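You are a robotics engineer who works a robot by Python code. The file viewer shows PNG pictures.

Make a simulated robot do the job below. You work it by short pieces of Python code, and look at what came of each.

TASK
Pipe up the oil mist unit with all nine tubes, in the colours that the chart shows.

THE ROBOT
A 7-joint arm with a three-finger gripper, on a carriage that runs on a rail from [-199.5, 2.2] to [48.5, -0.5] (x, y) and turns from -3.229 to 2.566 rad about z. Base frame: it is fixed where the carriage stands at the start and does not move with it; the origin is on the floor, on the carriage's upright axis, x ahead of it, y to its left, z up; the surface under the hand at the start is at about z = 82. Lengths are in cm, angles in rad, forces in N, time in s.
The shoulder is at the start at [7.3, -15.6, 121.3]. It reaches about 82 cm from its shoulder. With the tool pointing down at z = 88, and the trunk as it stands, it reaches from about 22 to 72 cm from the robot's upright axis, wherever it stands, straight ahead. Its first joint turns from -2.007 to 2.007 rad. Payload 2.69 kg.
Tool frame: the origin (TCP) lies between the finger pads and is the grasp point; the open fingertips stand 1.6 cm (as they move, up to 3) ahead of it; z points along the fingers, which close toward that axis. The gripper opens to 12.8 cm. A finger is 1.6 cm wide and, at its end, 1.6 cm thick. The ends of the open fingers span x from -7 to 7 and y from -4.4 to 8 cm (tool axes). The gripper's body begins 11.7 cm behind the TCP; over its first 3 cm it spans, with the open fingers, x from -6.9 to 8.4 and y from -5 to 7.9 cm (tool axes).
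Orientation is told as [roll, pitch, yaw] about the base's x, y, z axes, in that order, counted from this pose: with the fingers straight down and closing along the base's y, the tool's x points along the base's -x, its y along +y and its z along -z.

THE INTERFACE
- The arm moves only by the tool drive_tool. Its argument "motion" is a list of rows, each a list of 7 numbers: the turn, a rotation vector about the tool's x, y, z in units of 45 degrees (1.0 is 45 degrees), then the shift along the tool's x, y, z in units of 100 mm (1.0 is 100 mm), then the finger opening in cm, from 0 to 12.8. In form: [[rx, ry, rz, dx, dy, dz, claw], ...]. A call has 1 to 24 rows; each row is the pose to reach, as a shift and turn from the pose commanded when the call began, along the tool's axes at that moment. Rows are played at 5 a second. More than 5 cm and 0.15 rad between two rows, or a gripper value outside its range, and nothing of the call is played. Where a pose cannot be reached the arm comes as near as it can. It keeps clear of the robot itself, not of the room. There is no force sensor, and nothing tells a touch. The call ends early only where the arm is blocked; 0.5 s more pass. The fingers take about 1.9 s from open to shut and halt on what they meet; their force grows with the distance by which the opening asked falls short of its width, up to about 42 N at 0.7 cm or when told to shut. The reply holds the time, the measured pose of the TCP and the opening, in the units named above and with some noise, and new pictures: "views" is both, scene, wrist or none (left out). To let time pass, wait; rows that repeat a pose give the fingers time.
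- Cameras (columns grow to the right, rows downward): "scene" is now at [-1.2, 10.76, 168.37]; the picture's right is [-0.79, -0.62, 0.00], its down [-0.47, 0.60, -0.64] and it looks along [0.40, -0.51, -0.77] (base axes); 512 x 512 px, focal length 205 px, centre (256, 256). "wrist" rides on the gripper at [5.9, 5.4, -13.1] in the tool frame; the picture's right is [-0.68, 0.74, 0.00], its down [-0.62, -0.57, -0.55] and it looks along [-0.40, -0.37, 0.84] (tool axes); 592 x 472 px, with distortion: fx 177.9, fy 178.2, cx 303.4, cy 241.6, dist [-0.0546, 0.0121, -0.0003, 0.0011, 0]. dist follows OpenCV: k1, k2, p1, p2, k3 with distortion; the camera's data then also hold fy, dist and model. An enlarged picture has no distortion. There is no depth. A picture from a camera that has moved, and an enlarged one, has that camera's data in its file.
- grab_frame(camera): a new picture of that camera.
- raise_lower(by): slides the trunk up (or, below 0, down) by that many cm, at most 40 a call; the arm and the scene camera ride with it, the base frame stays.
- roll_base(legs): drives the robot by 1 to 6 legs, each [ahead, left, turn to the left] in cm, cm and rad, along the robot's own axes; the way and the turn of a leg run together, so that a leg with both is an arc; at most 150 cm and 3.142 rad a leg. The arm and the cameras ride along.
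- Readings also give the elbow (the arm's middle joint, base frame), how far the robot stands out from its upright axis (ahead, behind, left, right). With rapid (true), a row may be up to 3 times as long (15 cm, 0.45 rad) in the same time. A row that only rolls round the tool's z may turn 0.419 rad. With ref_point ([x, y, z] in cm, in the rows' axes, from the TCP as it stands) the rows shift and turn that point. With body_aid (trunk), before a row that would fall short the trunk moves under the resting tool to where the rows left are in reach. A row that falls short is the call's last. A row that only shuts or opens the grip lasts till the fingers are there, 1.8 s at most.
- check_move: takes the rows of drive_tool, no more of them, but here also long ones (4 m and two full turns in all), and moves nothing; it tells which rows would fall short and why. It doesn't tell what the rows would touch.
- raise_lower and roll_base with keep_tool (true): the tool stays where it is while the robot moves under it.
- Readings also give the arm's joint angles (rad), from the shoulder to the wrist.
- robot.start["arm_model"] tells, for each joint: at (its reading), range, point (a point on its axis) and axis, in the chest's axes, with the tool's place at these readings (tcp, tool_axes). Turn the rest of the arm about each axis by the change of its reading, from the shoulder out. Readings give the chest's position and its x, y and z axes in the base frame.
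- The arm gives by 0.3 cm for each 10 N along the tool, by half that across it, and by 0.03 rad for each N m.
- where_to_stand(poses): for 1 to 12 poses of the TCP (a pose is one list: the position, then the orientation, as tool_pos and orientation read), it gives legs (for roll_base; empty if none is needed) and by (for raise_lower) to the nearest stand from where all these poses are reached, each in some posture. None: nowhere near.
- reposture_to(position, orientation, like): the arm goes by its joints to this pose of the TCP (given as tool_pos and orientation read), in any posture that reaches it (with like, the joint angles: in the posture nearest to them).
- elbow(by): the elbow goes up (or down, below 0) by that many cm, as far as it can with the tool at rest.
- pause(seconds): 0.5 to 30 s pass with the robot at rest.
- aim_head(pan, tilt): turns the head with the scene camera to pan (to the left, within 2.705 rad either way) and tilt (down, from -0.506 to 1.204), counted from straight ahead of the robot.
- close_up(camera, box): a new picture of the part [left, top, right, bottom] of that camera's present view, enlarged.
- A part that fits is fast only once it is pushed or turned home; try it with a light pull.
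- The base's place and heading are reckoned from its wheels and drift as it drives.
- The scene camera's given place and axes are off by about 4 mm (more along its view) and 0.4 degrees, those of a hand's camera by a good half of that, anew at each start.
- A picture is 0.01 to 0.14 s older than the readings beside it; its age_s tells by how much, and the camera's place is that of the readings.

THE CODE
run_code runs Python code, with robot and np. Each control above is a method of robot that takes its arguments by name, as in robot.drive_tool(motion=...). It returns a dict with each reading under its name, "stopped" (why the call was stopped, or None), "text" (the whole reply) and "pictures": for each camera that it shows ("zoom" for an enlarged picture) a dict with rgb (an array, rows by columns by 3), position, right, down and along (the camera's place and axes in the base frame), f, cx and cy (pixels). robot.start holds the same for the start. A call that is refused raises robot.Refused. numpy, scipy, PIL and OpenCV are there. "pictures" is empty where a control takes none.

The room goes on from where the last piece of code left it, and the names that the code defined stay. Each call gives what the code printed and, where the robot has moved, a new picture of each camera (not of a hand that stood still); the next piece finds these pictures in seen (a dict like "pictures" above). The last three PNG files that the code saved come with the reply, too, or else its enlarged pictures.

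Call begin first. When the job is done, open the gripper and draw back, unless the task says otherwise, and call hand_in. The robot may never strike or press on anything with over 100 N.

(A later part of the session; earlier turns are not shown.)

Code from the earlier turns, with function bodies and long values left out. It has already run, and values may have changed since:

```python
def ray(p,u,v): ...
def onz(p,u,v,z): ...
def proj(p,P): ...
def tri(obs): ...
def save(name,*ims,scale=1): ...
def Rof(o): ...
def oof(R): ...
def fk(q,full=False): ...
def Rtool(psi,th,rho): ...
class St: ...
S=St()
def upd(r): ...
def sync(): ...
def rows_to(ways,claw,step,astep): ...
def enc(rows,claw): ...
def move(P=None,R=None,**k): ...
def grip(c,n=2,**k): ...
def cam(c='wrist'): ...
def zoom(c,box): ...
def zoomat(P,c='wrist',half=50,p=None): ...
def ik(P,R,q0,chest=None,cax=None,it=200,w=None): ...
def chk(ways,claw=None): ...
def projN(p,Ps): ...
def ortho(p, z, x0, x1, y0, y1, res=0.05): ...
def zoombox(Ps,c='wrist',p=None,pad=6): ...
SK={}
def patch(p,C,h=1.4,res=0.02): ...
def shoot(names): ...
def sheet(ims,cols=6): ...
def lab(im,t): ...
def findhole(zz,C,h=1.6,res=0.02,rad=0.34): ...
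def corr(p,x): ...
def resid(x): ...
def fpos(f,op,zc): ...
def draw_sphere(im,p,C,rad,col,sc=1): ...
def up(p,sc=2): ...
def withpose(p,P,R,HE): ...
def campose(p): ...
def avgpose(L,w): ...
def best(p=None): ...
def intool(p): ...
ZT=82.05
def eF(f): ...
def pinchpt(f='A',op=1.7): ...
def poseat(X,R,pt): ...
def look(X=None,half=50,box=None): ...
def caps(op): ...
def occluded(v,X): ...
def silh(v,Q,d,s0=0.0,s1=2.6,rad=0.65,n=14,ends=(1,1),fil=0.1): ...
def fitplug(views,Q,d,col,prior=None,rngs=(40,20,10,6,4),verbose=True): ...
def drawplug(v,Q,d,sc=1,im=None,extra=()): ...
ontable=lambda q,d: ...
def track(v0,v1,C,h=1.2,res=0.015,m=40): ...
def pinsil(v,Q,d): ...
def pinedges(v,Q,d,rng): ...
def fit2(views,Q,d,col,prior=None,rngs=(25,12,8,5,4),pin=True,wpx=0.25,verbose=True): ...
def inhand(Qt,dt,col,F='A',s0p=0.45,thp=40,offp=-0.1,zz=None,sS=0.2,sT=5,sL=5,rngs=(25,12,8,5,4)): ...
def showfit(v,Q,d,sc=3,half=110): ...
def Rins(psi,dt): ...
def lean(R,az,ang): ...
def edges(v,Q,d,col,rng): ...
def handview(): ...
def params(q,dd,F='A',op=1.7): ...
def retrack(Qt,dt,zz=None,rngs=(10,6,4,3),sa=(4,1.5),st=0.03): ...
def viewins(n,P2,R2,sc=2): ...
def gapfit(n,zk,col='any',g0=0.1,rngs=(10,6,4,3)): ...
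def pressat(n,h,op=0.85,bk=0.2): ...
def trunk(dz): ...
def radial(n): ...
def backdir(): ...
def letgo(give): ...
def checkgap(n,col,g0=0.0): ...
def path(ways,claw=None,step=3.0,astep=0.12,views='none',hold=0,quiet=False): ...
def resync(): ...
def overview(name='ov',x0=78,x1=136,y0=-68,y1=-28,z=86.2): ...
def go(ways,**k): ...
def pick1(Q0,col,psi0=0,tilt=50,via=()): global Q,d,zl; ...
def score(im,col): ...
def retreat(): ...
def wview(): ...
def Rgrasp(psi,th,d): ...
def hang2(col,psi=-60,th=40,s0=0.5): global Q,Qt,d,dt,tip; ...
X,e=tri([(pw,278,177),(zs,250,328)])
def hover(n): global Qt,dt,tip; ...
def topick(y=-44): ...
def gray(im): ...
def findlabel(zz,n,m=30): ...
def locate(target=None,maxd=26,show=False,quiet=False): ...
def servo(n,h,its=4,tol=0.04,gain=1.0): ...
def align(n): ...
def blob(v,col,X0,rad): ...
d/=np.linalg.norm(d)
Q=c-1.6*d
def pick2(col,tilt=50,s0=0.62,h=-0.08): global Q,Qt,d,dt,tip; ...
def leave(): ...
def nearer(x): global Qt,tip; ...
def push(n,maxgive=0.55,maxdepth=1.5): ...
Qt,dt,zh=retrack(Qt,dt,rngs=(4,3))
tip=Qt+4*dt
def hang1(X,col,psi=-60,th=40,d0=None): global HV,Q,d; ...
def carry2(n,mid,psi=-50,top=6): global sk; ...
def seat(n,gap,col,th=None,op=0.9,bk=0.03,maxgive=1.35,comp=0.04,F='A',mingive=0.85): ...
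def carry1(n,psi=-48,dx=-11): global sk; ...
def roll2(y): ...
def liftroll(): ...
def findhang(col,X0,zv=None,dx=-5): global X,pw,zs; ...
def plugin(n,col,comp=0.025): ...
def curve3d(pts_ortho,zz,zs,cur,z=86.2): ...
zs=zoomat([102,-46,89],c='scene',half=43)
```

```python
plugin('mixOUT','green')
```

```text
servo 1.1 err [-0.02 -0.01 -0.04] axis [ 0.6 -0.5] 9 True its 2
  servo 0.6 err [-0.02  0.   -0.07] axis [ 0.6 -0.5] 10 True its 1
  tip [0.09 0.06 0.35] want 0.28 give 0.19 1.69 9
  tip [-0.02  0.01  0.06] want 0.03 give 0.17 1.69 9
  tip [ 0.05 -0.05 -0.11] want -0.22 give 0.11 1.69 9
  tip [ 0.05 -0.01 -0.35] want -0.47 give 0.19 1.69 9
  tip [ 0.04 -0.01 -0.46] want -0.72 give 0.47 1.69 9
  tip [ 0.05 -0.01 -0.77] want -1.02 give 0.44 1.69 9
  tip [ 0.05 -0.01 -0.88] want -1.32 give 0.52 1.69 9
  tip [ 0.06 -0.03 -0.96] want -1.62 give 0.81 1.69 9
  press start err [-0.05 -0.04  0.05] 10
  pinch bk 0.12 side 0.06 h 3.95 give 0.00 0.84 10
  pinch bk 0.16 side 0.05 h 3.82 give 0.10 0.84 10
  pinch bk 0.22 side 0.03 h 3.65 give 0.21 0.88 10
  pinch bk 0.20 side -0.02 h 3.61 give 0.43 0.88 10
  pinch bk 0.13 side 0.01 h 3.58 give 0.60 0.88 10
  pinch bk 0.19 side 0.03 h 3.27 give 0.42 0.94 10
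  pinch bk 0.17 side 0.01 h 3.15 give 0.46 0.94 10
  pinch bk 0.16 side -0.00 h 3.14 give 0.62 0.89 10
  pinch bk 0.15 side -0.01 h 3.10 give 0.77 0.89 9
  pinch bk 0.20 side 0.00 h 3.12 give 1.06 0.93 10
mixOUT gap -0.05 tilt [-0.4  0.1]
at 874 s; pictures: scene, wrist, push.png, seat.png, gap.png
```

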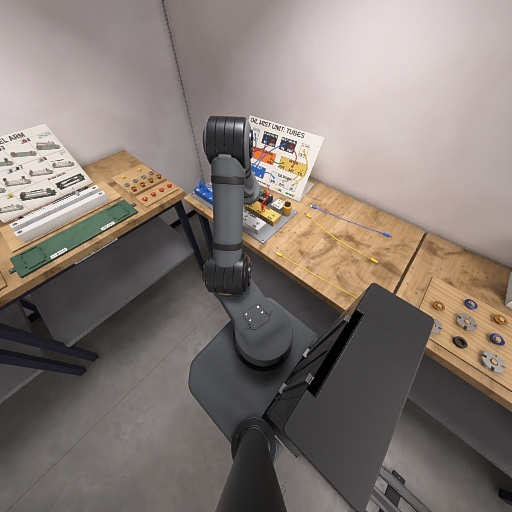

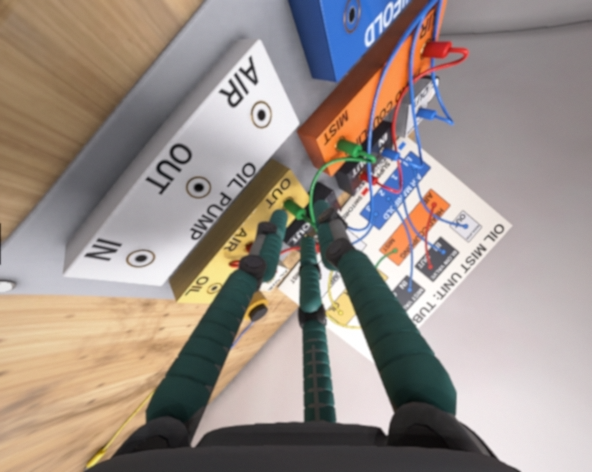

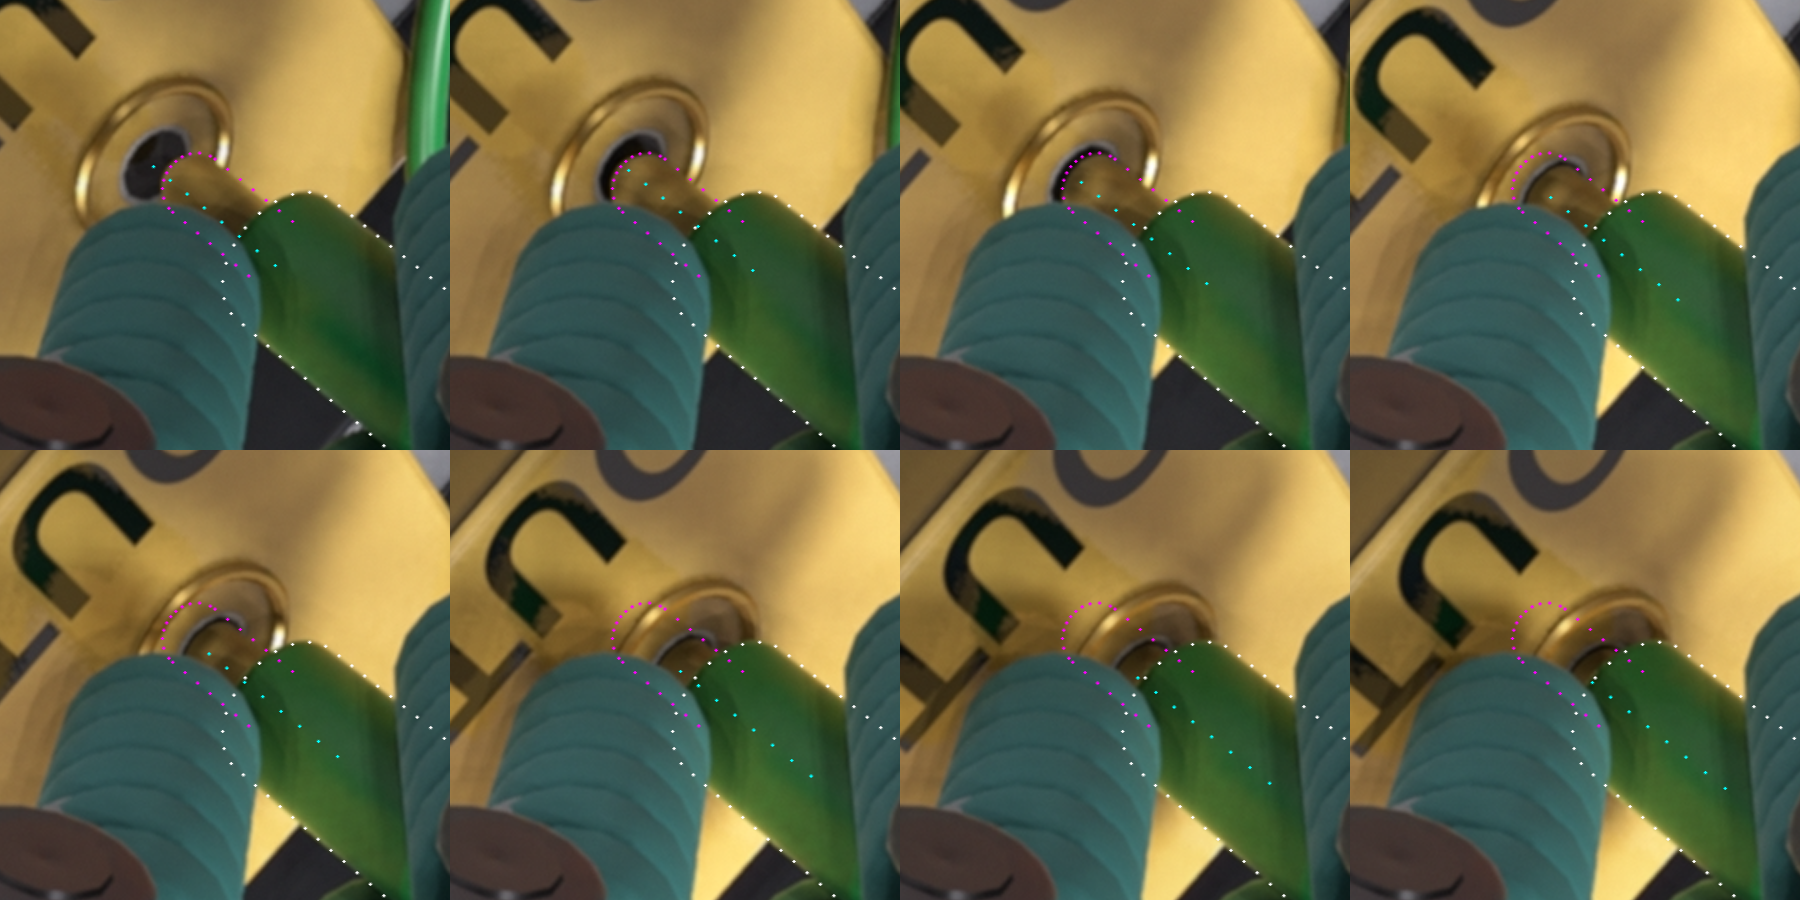

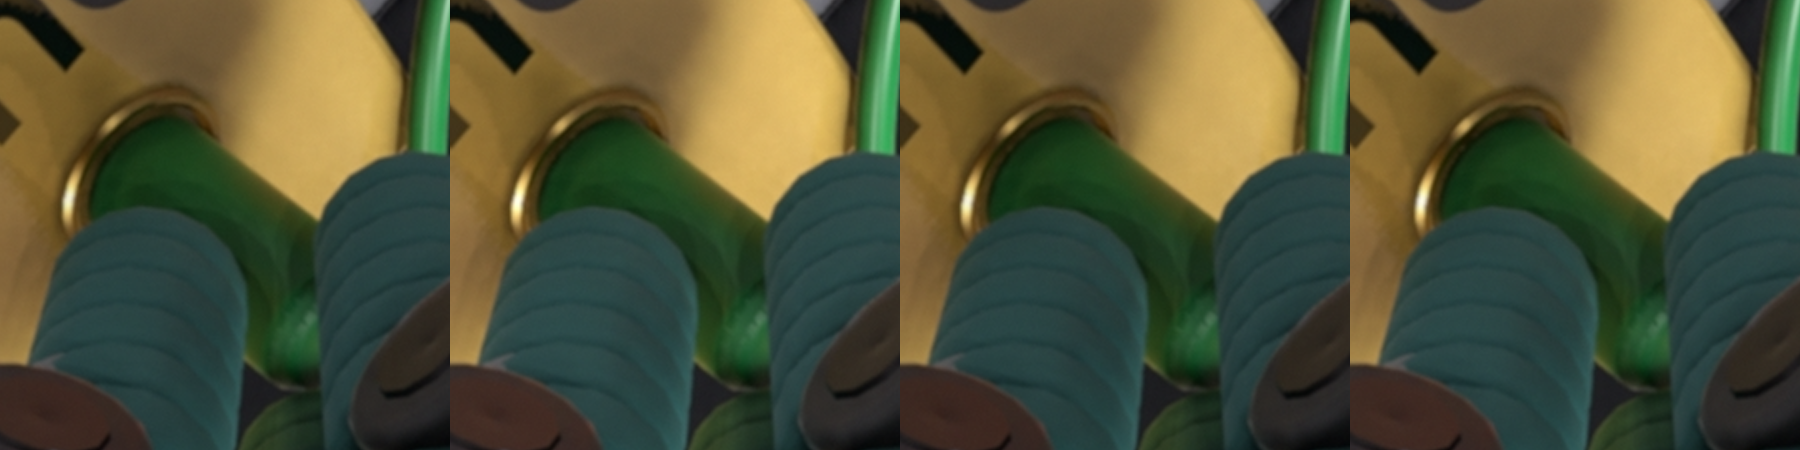

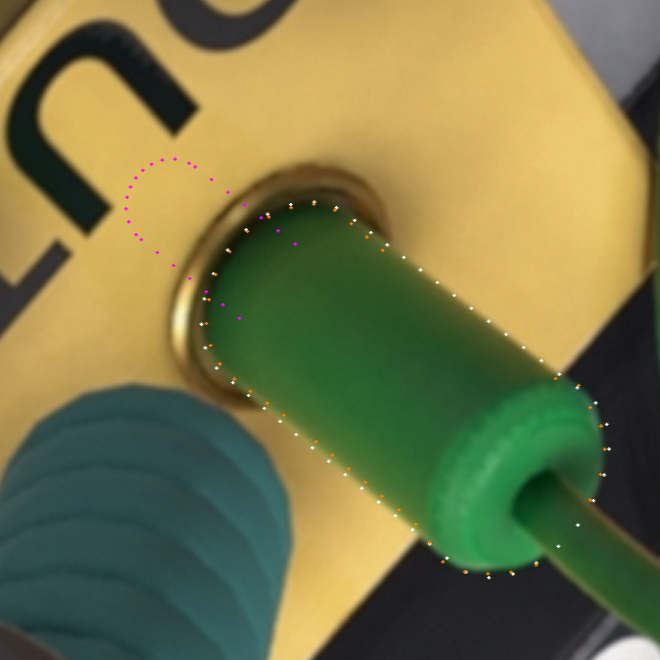

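```python
leave()
zs=zoomat([102,-46,89],c='scene',half=43)
go([([95,-40,108],Rtool(-20,30,10)),([80,-40,102],Rtool(-8,40,-20))],claw=2.6,quiet=True)
zs=zoomat([102,-46,89],c='scene',half=43);save('b',up(zs,2))
Rp=Rtool(0,50,-30)
print(chk([poseat([70.5,-34.1,ZT+10.5],Rp,pinchpt()),poseat([71.7,-34.1,ZT+0.8],Rp,pinchpt())]))
```

```text
every row is in reach
at 882 s; pictures: scene, wrist, b.png
```

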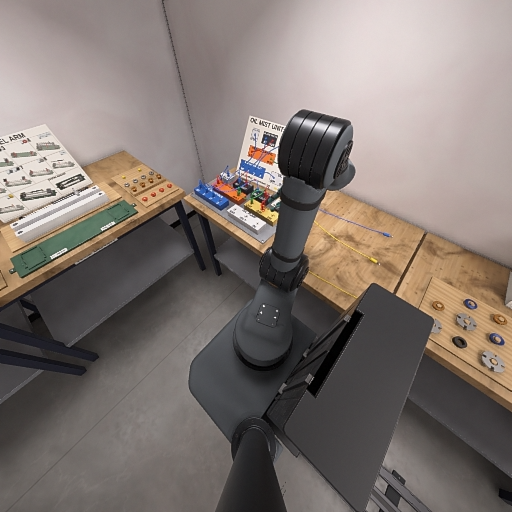

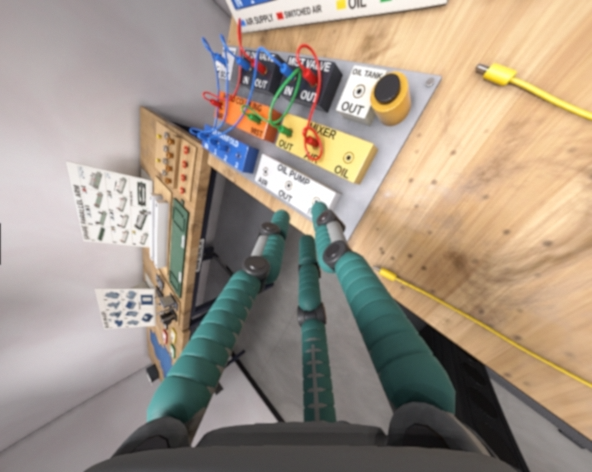

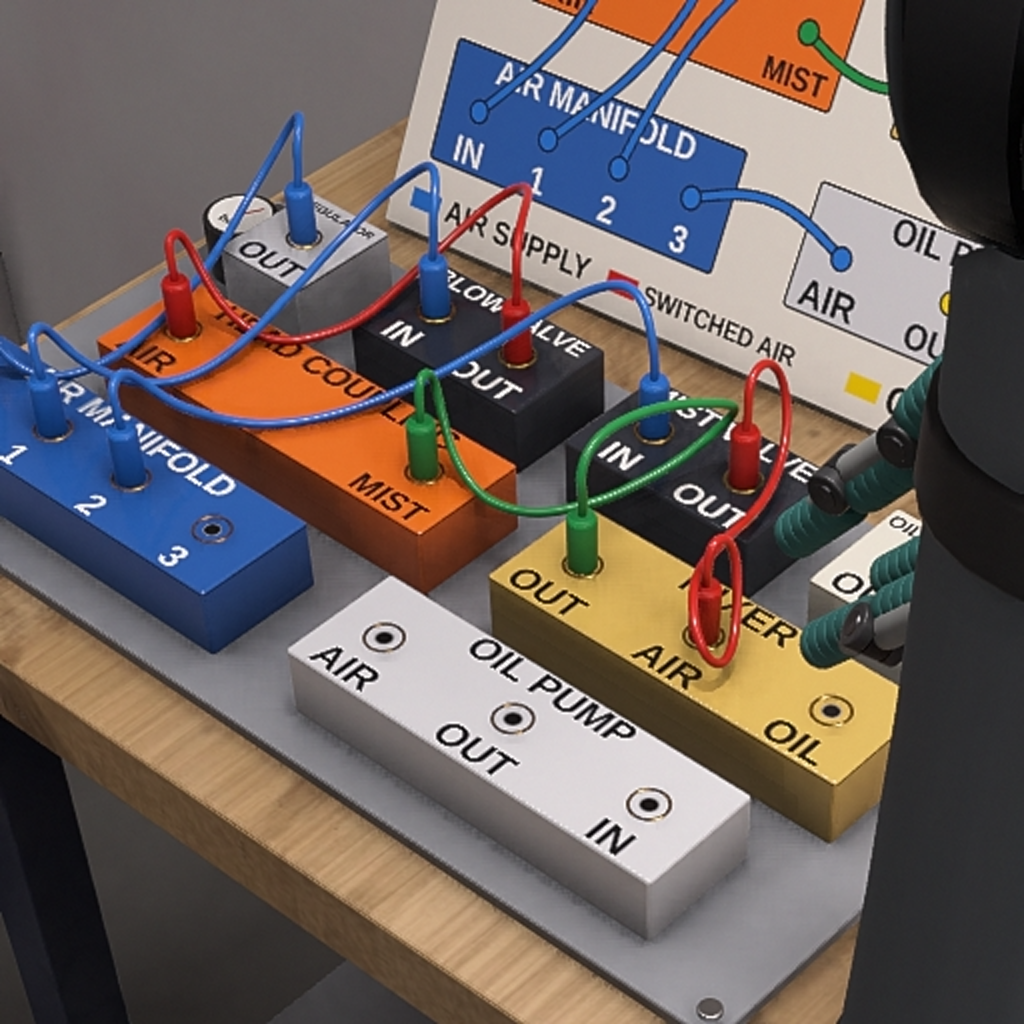

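```python
pw=wview();print(onz(pw,393,277,82.7),onz(pw,378,270,82.7))
pick1([71.1,-34.1],'yellow',psi0=0)
print(Q,d)
```

```text
[ 71.37689949 -34.11388415  82.7       ] [ 73.92948615 -33.65219536  82.7       ]
at [ 68.96 -33.82  94.55] err [-0.09  0.28 -0.21] aerr 0.007 op 2.54 q [1.25 0.87 0.3  2.58 0.53 1.21 0.45] t 884.1
fit rear [ 71.06 -34.31  82.7 ] dir [ 0.992  0.13  -0.001] n 68 med px 0.26 bias [-0.2 -0.3]
[ 71.06055064 -34.3085101   82.69978042] [ 9.91525621e-01  1.29908917e-01 -7.84716420e-04]
at 884 s; pictures: scene, wrist, a.png
```

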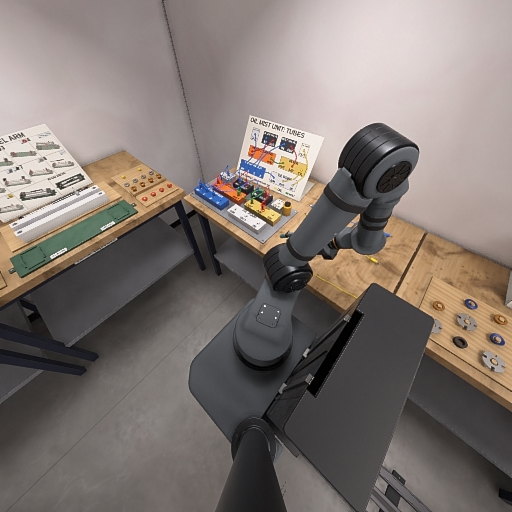

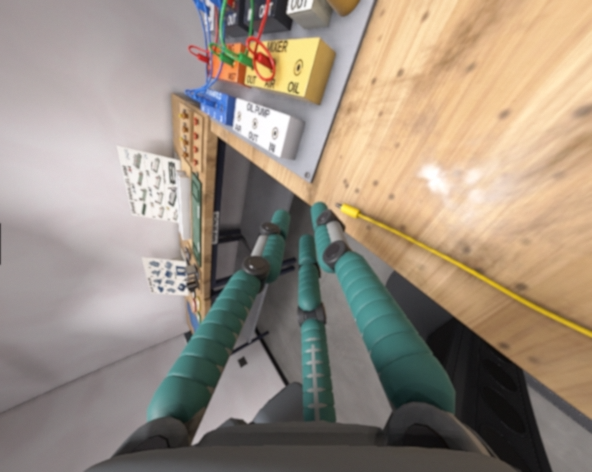

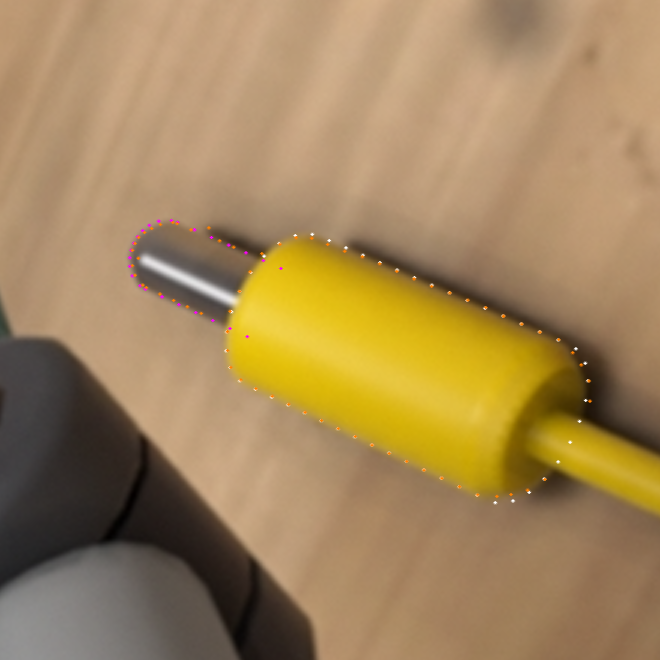

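```python
pick2('yellow');nearer(0.1)
x,y=S.cP[:2]
W=[([x,y-4,98],Rtool(0,50,-30)),([x,y-8,110],Rtool(-20,50,-30)),([x,y-10,122],Rtool(-35,50,-30)),([78,-42,124],Rtool(-40,48,-30)),([86,-37,124],Rtool(-30,42,-30))]
print(chk(W))
```

```text
fit rear [ 70.94 -34.71  82.7 ] dir [ 0.992  0.129 -0.002] n 26 med px 0.33 bias [-0.3 -0.3]
shift [-0.12 -0.41] oz 0.05
at [ 70.08 -34.44  85.04] err [-0.14  0.37  0.12] aerr 0.002 op 2.01 q [1.   1.09 0.76 2.33 0.59 1.06 0.29] t 889.6
at [ 70.06 -34.57  85.  ] err [-0.16  0.24  0.08] aerr 0.003 op 1.69 q [1.   1.09 0.77 2.33 0.6  1.06 0.29] t 891.2
fit rear [-1.09  0.63  2.39] dir [ 0.563 -0.313  0.765] n 39 med px 0.45 bias [-0.6  0.4]
theta 40.1 lat 0.6 s0 0.32 off -0.30 side 0.01 tip [ 1.16 -0.62  5.45]
fit rear [-1.09  0.63  2.35] dir [ 0.565 -0.307  0.766] n 42 med px 0.32 bias [-0.3  0.4]
theta 40.0 lat 0.9 s0 0.36 off -0.27 side 0.00 tip [ 1.17 -0.6   5.42]
every row is in reach
at 892 s; pictures: scene, wrist, b.png
```

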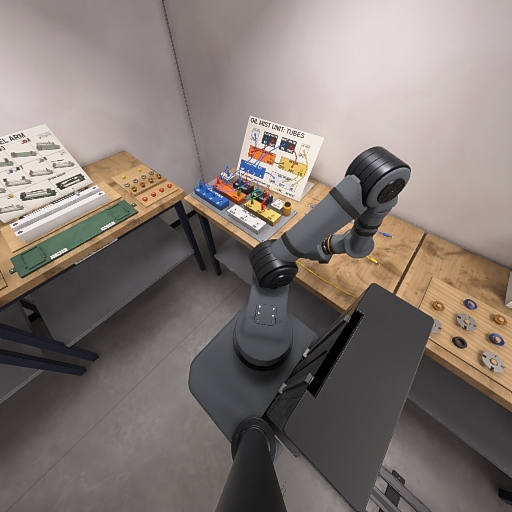

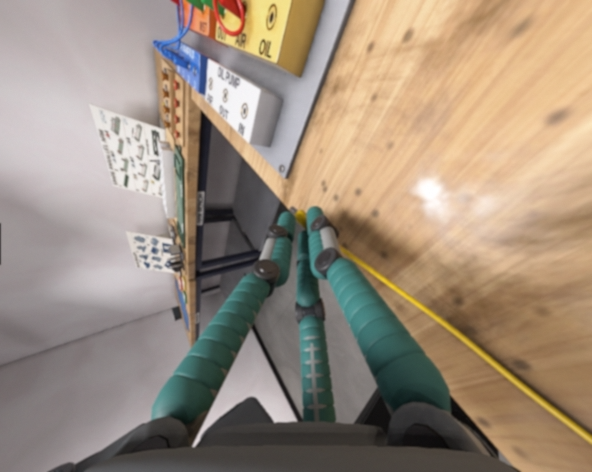

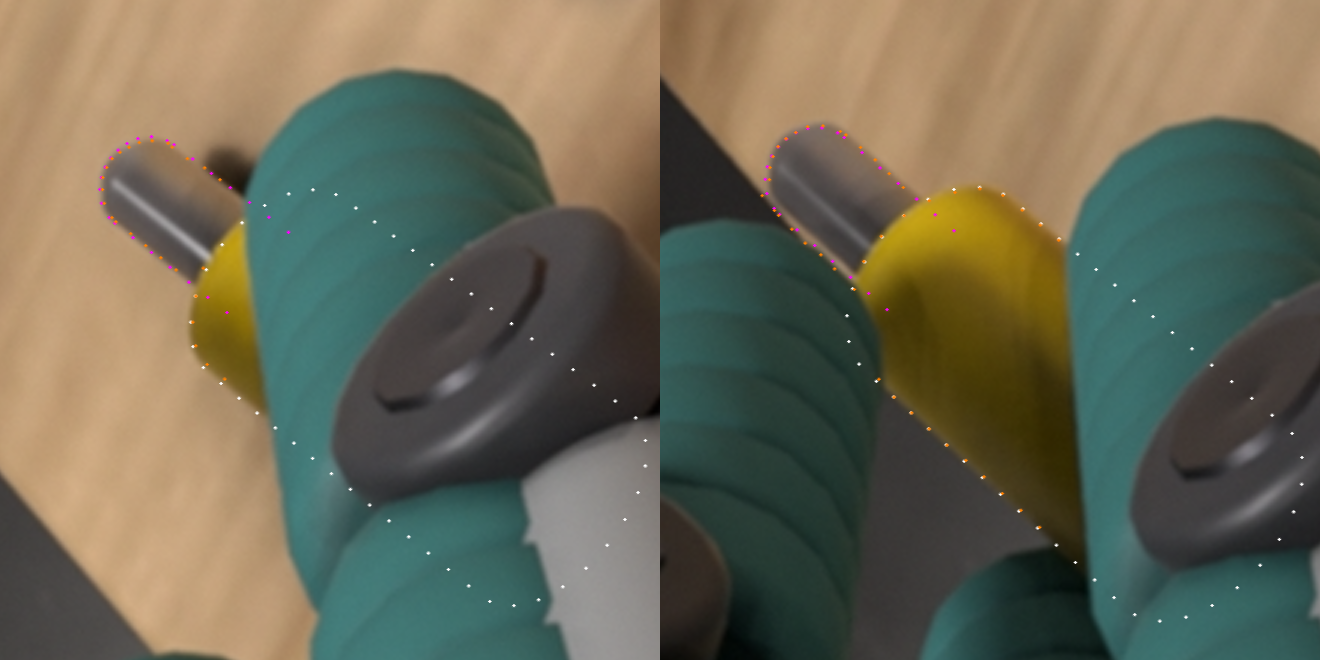

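```python
go(W[:3],step=2,hold=3)
roll2(-44)
sk=SK['pumpIN'];Ri=Rins(-50,dt)
print(chk([poseat([97,-21,112],Ri,tip),poseat([91,-22,98],Ri,tip),poseat(sk+[0,3,8],Ri,tip),poseat(sk+[0,0,4],Ri,tip),poseat(sk+[0,0,-2],Ri,tip)]))
zs=zoomat([85,-35,100],c='scene',half=110);save('a',zs['rgb'])
```

```text
at [ 70.05 -44.54 121.95] err [-0.17  0.27 -0.05] aerr 0.005 op 1.69 q [ 0.94  1.15 -0.18  1.76  0.31  1.81  1.57] t 897.1
at [100.07 -24.84 119.  ] err [0.07 0.16 0.  ] aerr 0.007 op 1.69 q [ 0.01  0.69 -0.22  1.78 -0.2   1.03  0.12] t 906.0
every row is in reach
at 906 s; pictures: scene, wrist, a.png
```

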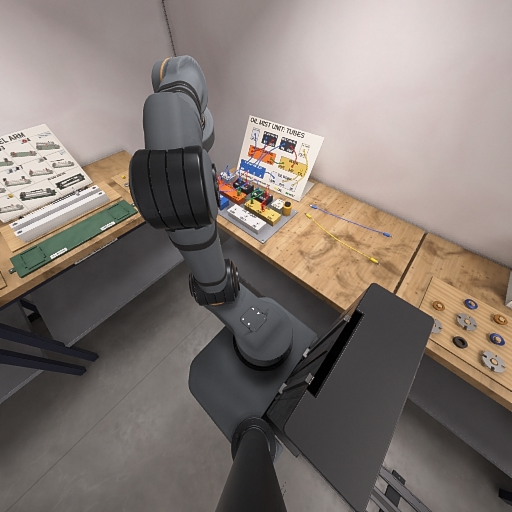

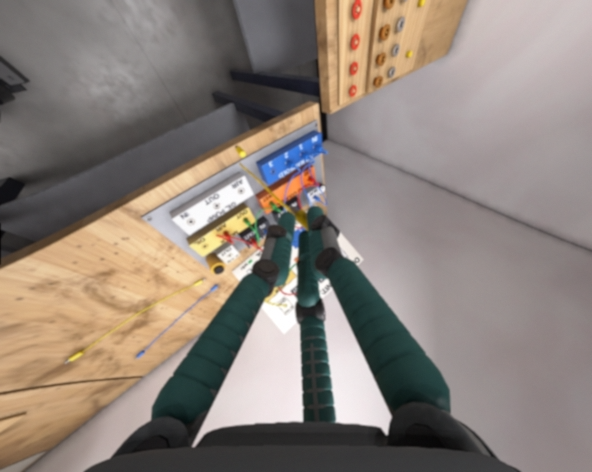

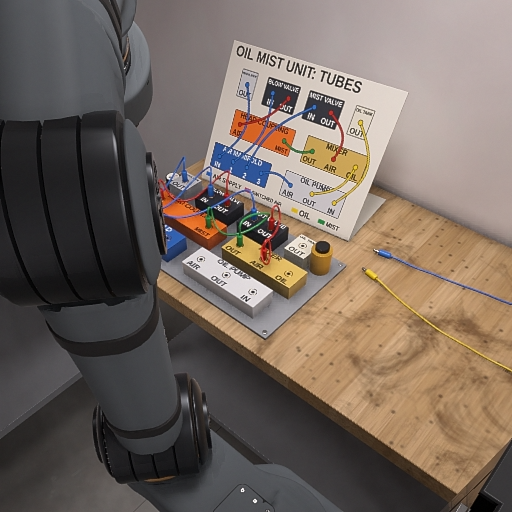

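```python
sk=SK['pumpIN'];Ri=Rins(-50,dt)
go([poseat([97,-21,112],Ri,tip),poseat([91,-22,98],Ri,tip),poseat(sk+[0.5,3,8],Ri,tip),poseat(sk+[0,0,4],Ri,tip),poseat(sk+[0,0,2.3],Ri,tip)],step=1.5,hold=4)
hover('pumpIN')
```

```text
at [ 86.98 -36.99  93.4 ] err [0.   0.39 0.03] aerr 0.004 op 1.69 q [-0.28  1.61  0.33  2.28  1.86  0.37 -1.94] t 917.0
theta 39.9 lat 1.5 s0 0.42 off -0.22 side 0.06 tip [ 1.21 -0.52  5.33]
locate ['pumpIN', 'LpumpIN', 'pumpOUT', 'LpumpOUT', 'LpumpAIR'] dP vs cmd [-0.02  0.29  0.01] rot [-0.0004  0.0041  0.0029] res [0.2 0.9 1.6 0.8 0.7]
[0.02 0.31 2.31]
at 917 s; pictures: scene, wrist, loc.png, a.png
```

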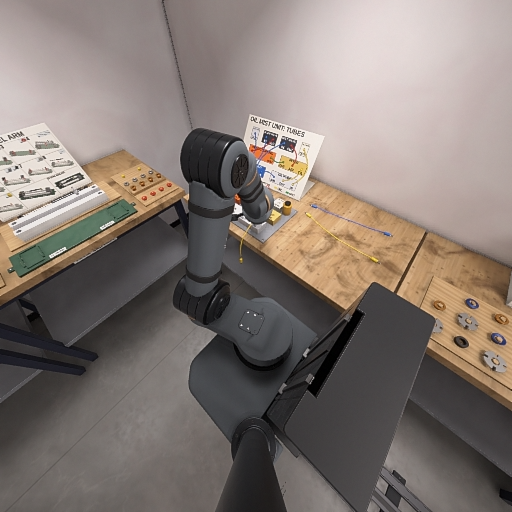

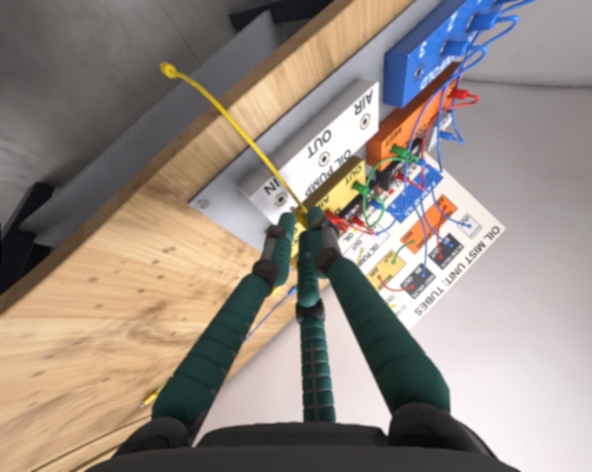

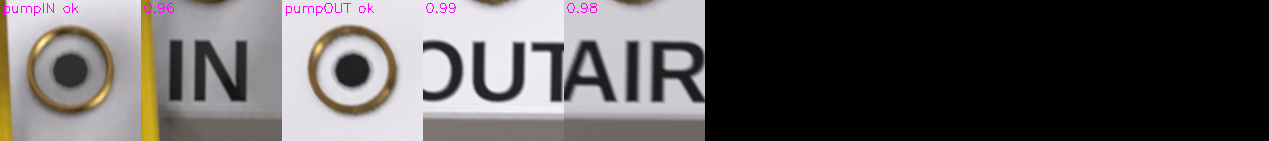

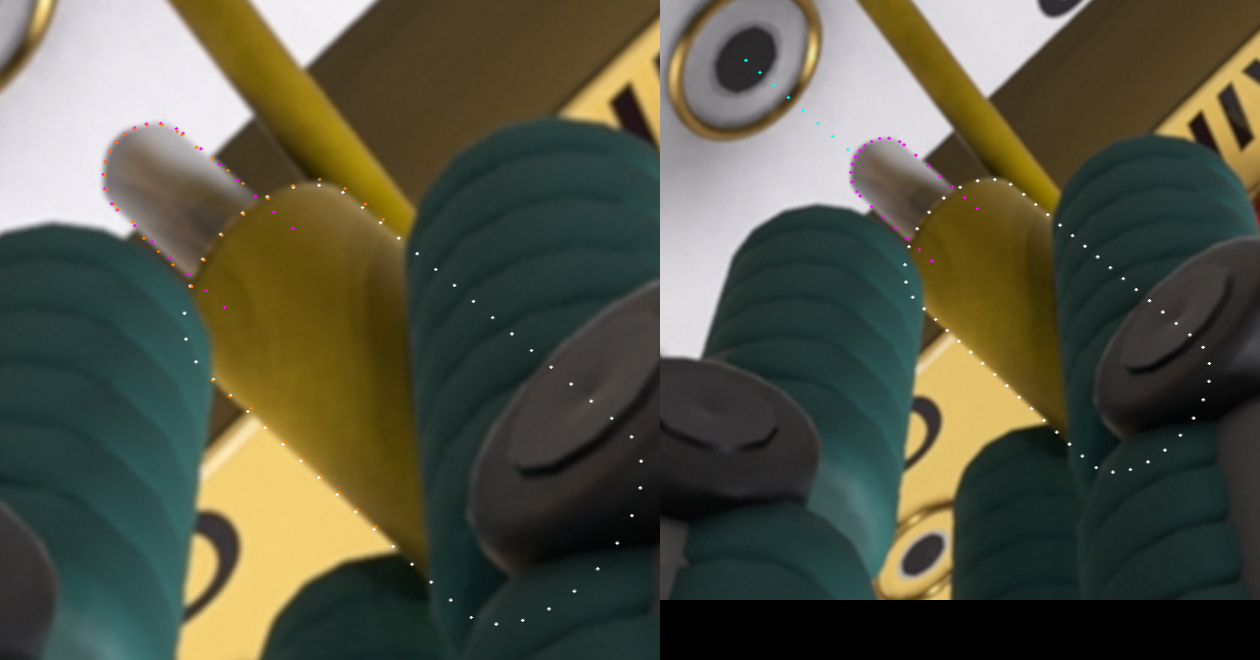

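```python
old=SK['pumpIN'].copy()
for cand in [old,2*SK['pumpOUT']-SK['pumpAIR'],2*SK['pumpOUT']-SK['pumpAIR']-[0,0,0.04]]:
    SK['pumpIN']=cand
    for k in range(2):
        P2,R2,ob=locate('pumpIN',maxd=34);print(cand.round(3),(P2+R2@tip-cand).round(3))
SK['pumpIN']=old
```

```text
locate ['pumpIN', 'LpumpIN', 'pumpOUT', 'LpumpOUT', 'mixOIL', 'LmixOUT', 'pumpAIR', 'LpumpAIR', 'man3', 'Lman3'] dP vs cmd [-0.05  0.28 -0.  ] rot [ 0.0009 -0.0013 -0.0014] res [0.5 0.8 2.3 1.6 0.9 0.6 2.3 1.5 0.6 1.1]
[ 88.585 -39.188  86.147] [0.005 0.304 2.299]
locate ['pumpIN', 'LpumpIN', 'pumpOUT', 'LpumpOUT', 'mixOIL', 'LmixOUT', 'pumpAIR', 'LpumpAIR', 'man3', 'Lman3'] dP vs cmd [-0.05  0.28 -0.  ] rot [ 0.0009 -0.0014 -0.0015] res [0.5 0.8 2.3 1.6 0.9 0.6 2.3 1.5 0.6 1.1]
[ 88.585 -39.188  86.147] [0.005 0.305 2.299]
locate ['pumpIN', 'LpumpIN', 'pumpOUT', 'LpumpOUT', 'mixOIL', 'LmixOUT', 'pumpAIR', 'LpumpAIR', 'man3', 'Lman3'] dP vs cmd [-0.11  0.43 -0.07] rot [-0.0063 -0.005  -0.0032] res [0.5 0.9 0.9 0.5 1.3 0.9 1.5 0.4 0.9 1.4]
[ 88.556 -39.15   86.03 ] [-0.011  0.377  2.366]
locate ['pumpIN', 'LpumpIN', 'pumpOUT', 'LpumpOUT', 'mixOIL', 'LmixOUT', 'pumpAIR', 'LpumpAIR', 'man3', 'Lman3'] dP vs cmd [-0.11  0.43 -0.07] rot [-0.0063 -0.005  -0.0032] res [0.5 0.9 0.9 0.5 1.2 0.9 1.5 0.4 0.9 1.4]
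[ 88.556 -39.15   86.03 ] [-0.011  0.376  2.366]
locate ['pumpIN', 'LpumpIN', 'pumpOUT', 'LpumpOUT', 'mixOIL', 'LmixOUT', 'pumpAIR', 'LpumpAIR', 'man3', 'Lman3'] dP vs cmd [-0.11  0.46 -0.08] rot [-0.0068 -0.0057 -0.0046] res [0.6 1.  0.4 0.7 1.8 1.1 1.4 0.3 0.8 1.2]
[ 88.556 -39.15   85.99 ] [-0.016  0.405  2.396]
locate ['pumpIN', 'LpumpIN', 'pumpOUT', 'LpumpOUT', 'mixOIL', 'LmixOUT', 'pumpAIR', 'LpumpAIR', 'man3', 'Lman3'] dP vs cmd [-0.11  0.46 -0.08] rot [-0.0069 -0.0057 -0.0046] res [0.6 1.  0.4 0.7 1.8 1.1 1.4 0.3 0.8 1.3]
[ 88.556 -39.15   85.99 ] [-0.016  0.405  2.396]
at 917 s; pictures: 4938_zoom.png, 4939_zoom.png, 4940_zoom.png
```

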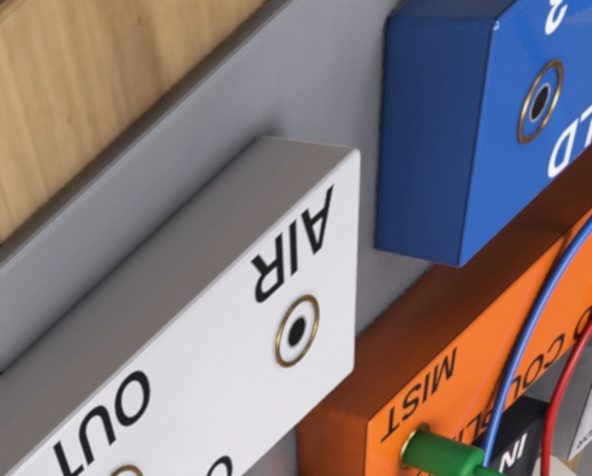

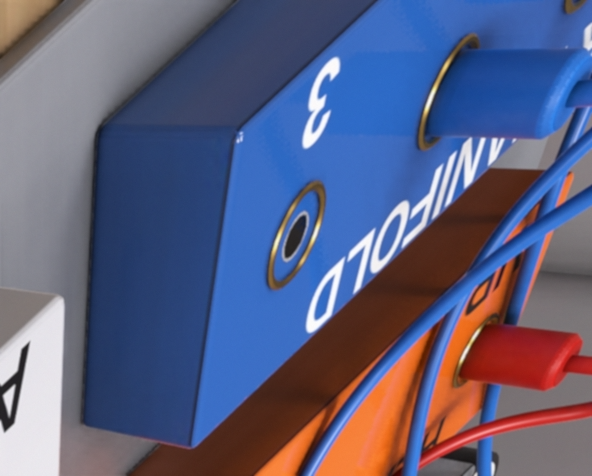

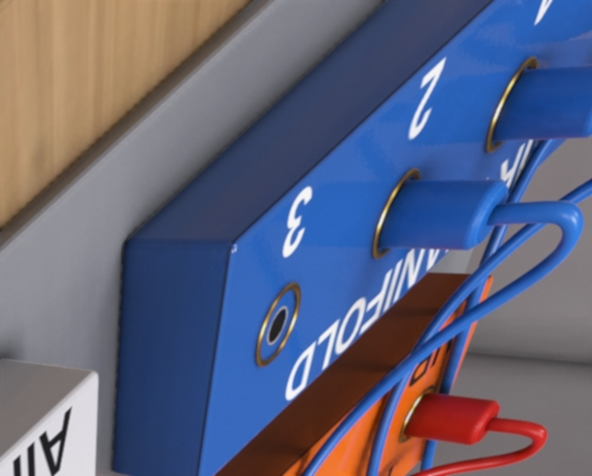

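```python
SK['pumpIN']=np.array([88.556,-39.15,86.03])
locate.__defaults__=(None,34,False,False)
plugin('pumpIN','yellow')
```

```text
servo 1.1 err [-0.04 -0.04 -0.04] axis [ 0.7 -0.1] 9 True its 2
  servo 0.6 err [-0.01 -0.04  0.07] axis [ 0.7 -0.1] 9 True its 5
  tip [ 0.05 -0.05  0.36] want 0.42 give 0.03 1.69 10
  tip [ 0.01 -0.06  0.12] want 0.17 give -0.04 1.69 9
  tip [ 0.02 -0.05 -0.1 ] want -0.08 give -0.06 1.69 9
  tip [ 0.05 -0.02 -0.28] want -0.33 give 0.09 1.69 9
  tip [ 0.06 -0.04 -0.42] want -0.58 give 0.23 1.69 10
  tip [ 0.06 -0.03 -0.72] want -0.88 give 0.25 1.69 10
  tip [ 0.05 -0.03 -0.81] want -1.18 give 0.28 1.69 9
  tip [ 0.07 -0.05 -0.95] want -1.48 give 0.56 1.69 9
  press start err [0.01 0.02 0.07] 9
  pinch bk 0.03 side 0.02 h 4.00 give -0.01 0.94 9
  pinch bk 0.07 side -0.00 h 3.77 give 0.12 0.94 9
  pinch bk 0.08 side 0.02 h 3.61 give 0.15 0.94 9
  pinch bk 0.08 side 0.03 h 3.59 give 0.38 0.94 9
  pinch bk 0.06 side 0.03 h 3.55 give 0.55 0.94 9
  pinch bk 0.14 side 0.05 h 3.18 give 0.43 0.92 9
  pinch bk 0.21 side 0.03 h 3.14 give 0.57 0.92 9
  pinch bk 0.20 side 0.02 h 3.11 give 0.72 0.92 9
  pinch bk 0.18 side 0.03 h 3.13 give 0.91 0.92 7
pumpIN gap 0.05 tilt [-0.1 -0.3]
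at 946 s; pictures: scene, wrist, push.png, seat.png, gap.png
```

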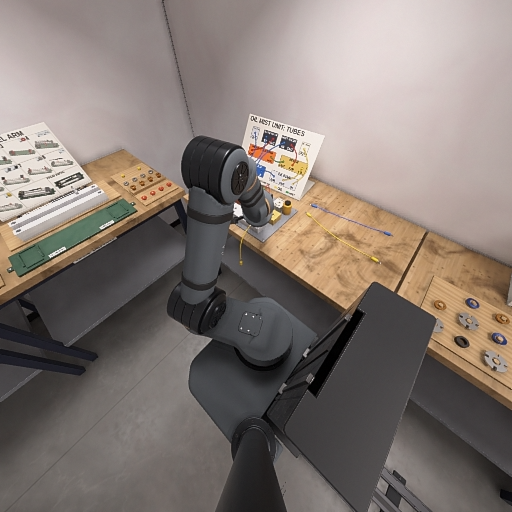

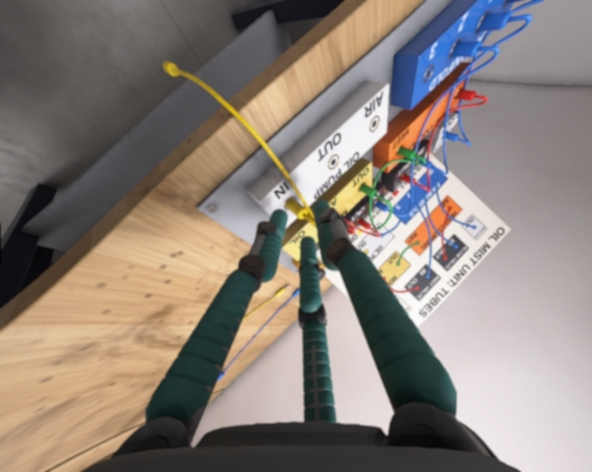

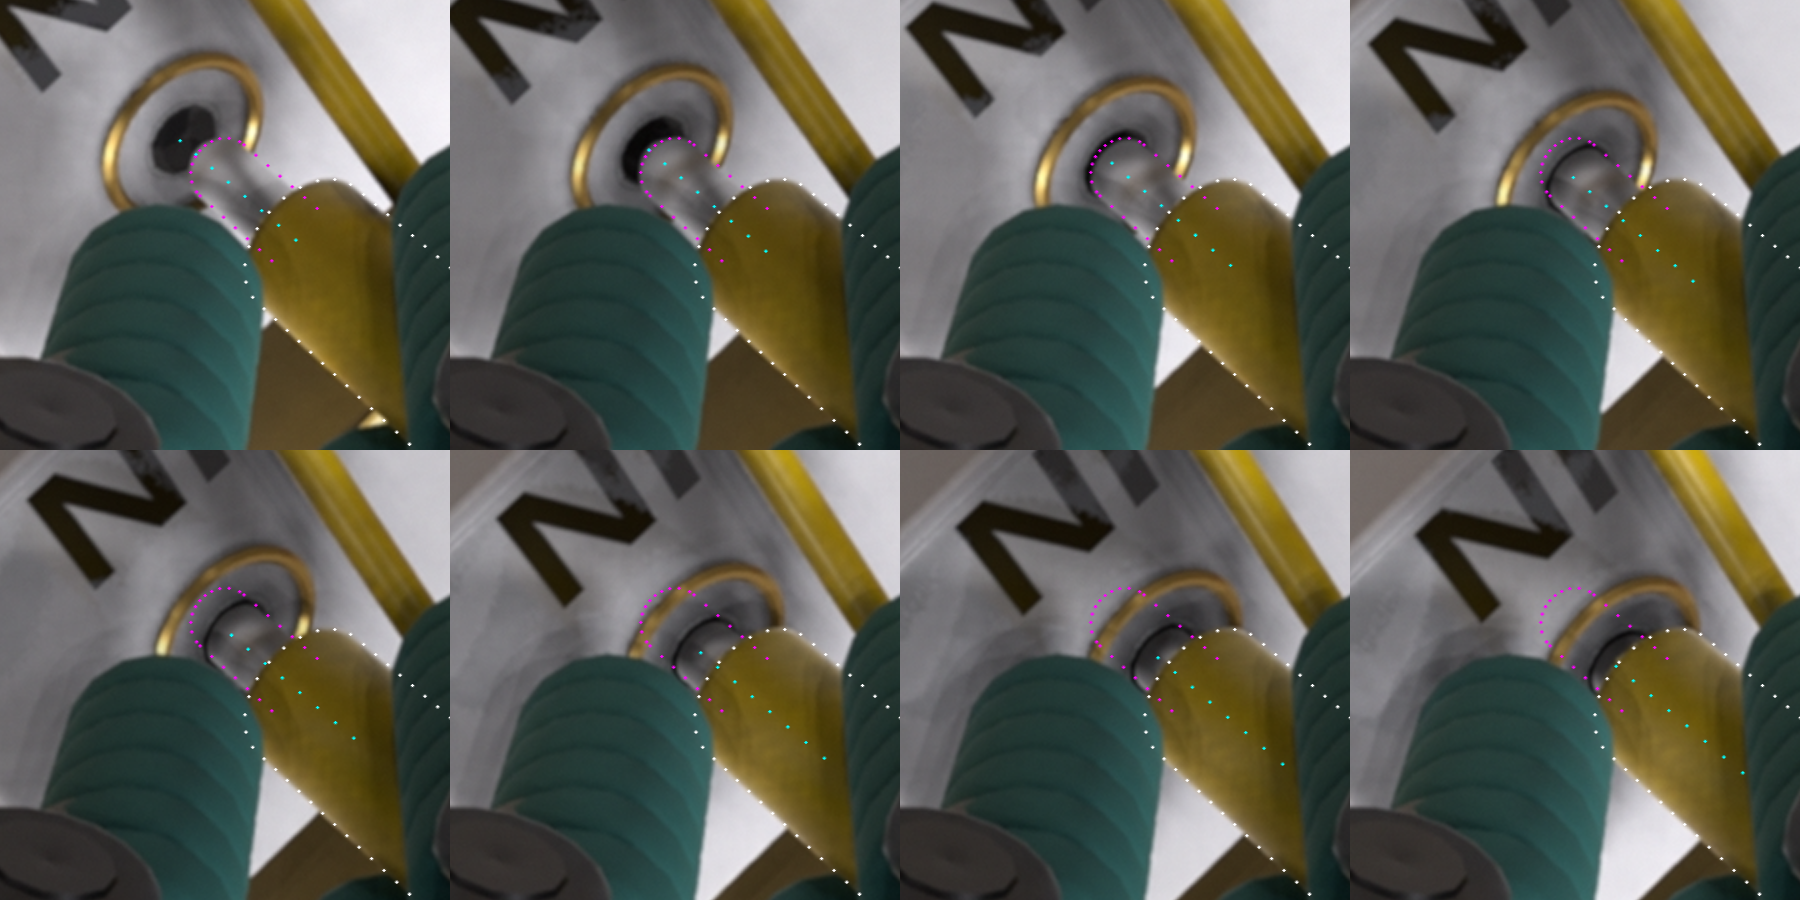

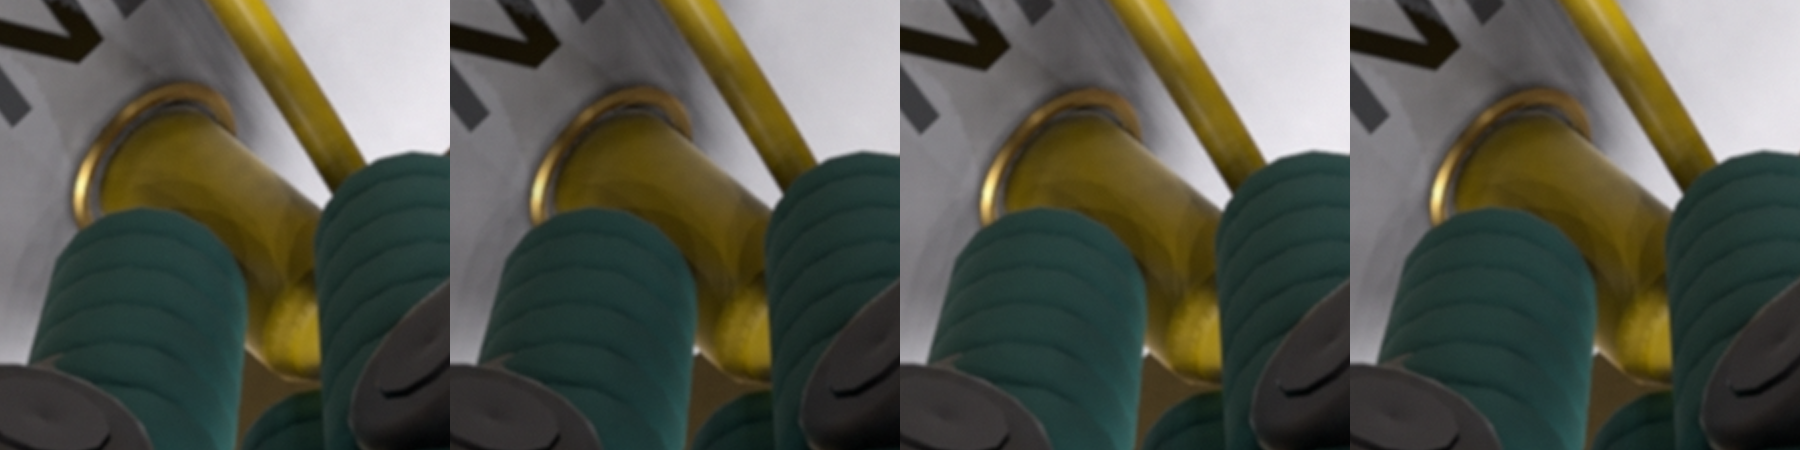

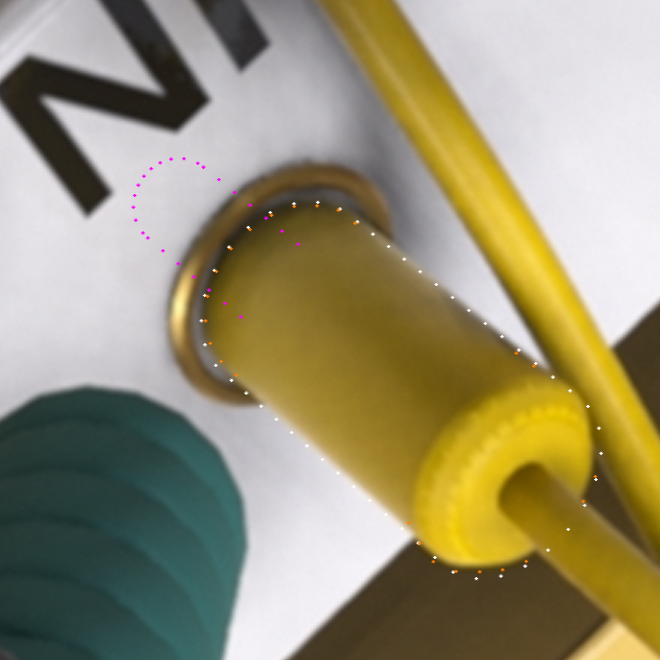

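```python
pw=wview();zs=zoomat([90,-28,68],c='scene',half=43)
b=blob(zs,'yellow',np.array([90,-28,68.]),6);X0,e=tri([(pw,170,69),(zs,*b)]);print(X0,e)
retreat()
findhang('yellow',X0,dx=-3)
print(S.q,robot.pause(seconds=0.5)['elbow'])
```

```text
[ 90.01912494 -27.80043339  65.8355869 ] [0.2, 0.2]
at [ 86.75 -18.56  82.54] err [-0.27  0.44 -0.3 ] aerr 0.011 op 3.57 q [-1.56  2.19  0.72  2.26  0.69 -0.7   0.58] t 951.5
[ 90.32 -27.76  64.98] [0.27, 0.27]
[-1.564  2.192  0.724  2.26   0.686 -0.695  0.579] [72.09, 2.1, 125.79]
at 952 s; pictures: scene, wrist, b.png
```

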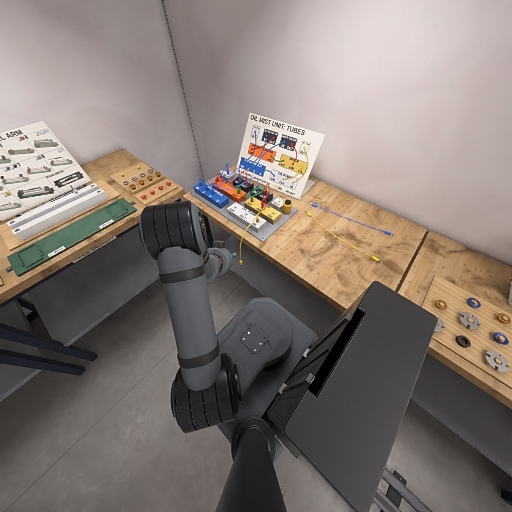

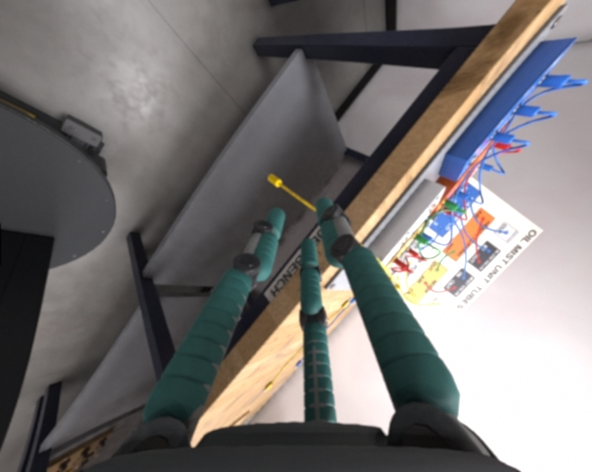

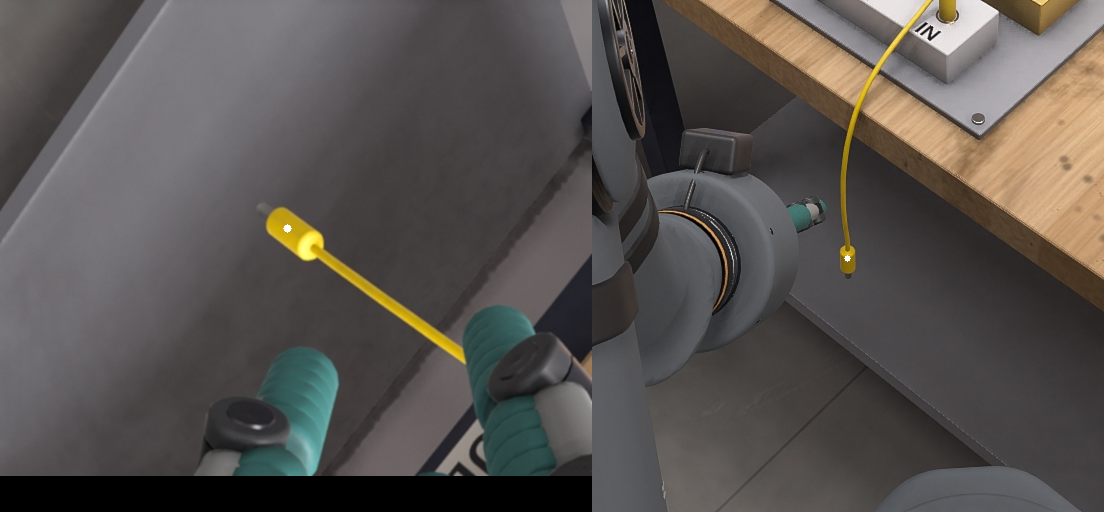

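```python
hang1(X,'yellow',psi=-60);print(Q,d,S.q)
```

```text
fit rear [ 90.16 -27.94  66.36] dir [ 0.018  0.046 -0.999] n 60 med px 0.25 bias [ 0.  -0.1]
fit rear [ 90.2  -28.32  65.9 ] dir [ 0.017  0.048 -0.999] n 110 med px 0.34 bias [0.4 0.4]
[ 90.20147775 -28.32431872  65.90372241] [ 0.0168348   0.04849428 -0.99868158] [-1.204  2.091  1.154  2.112  0.337 -0.923  0.841]
at 954 s; pictures: scene, wrist, c.png
```

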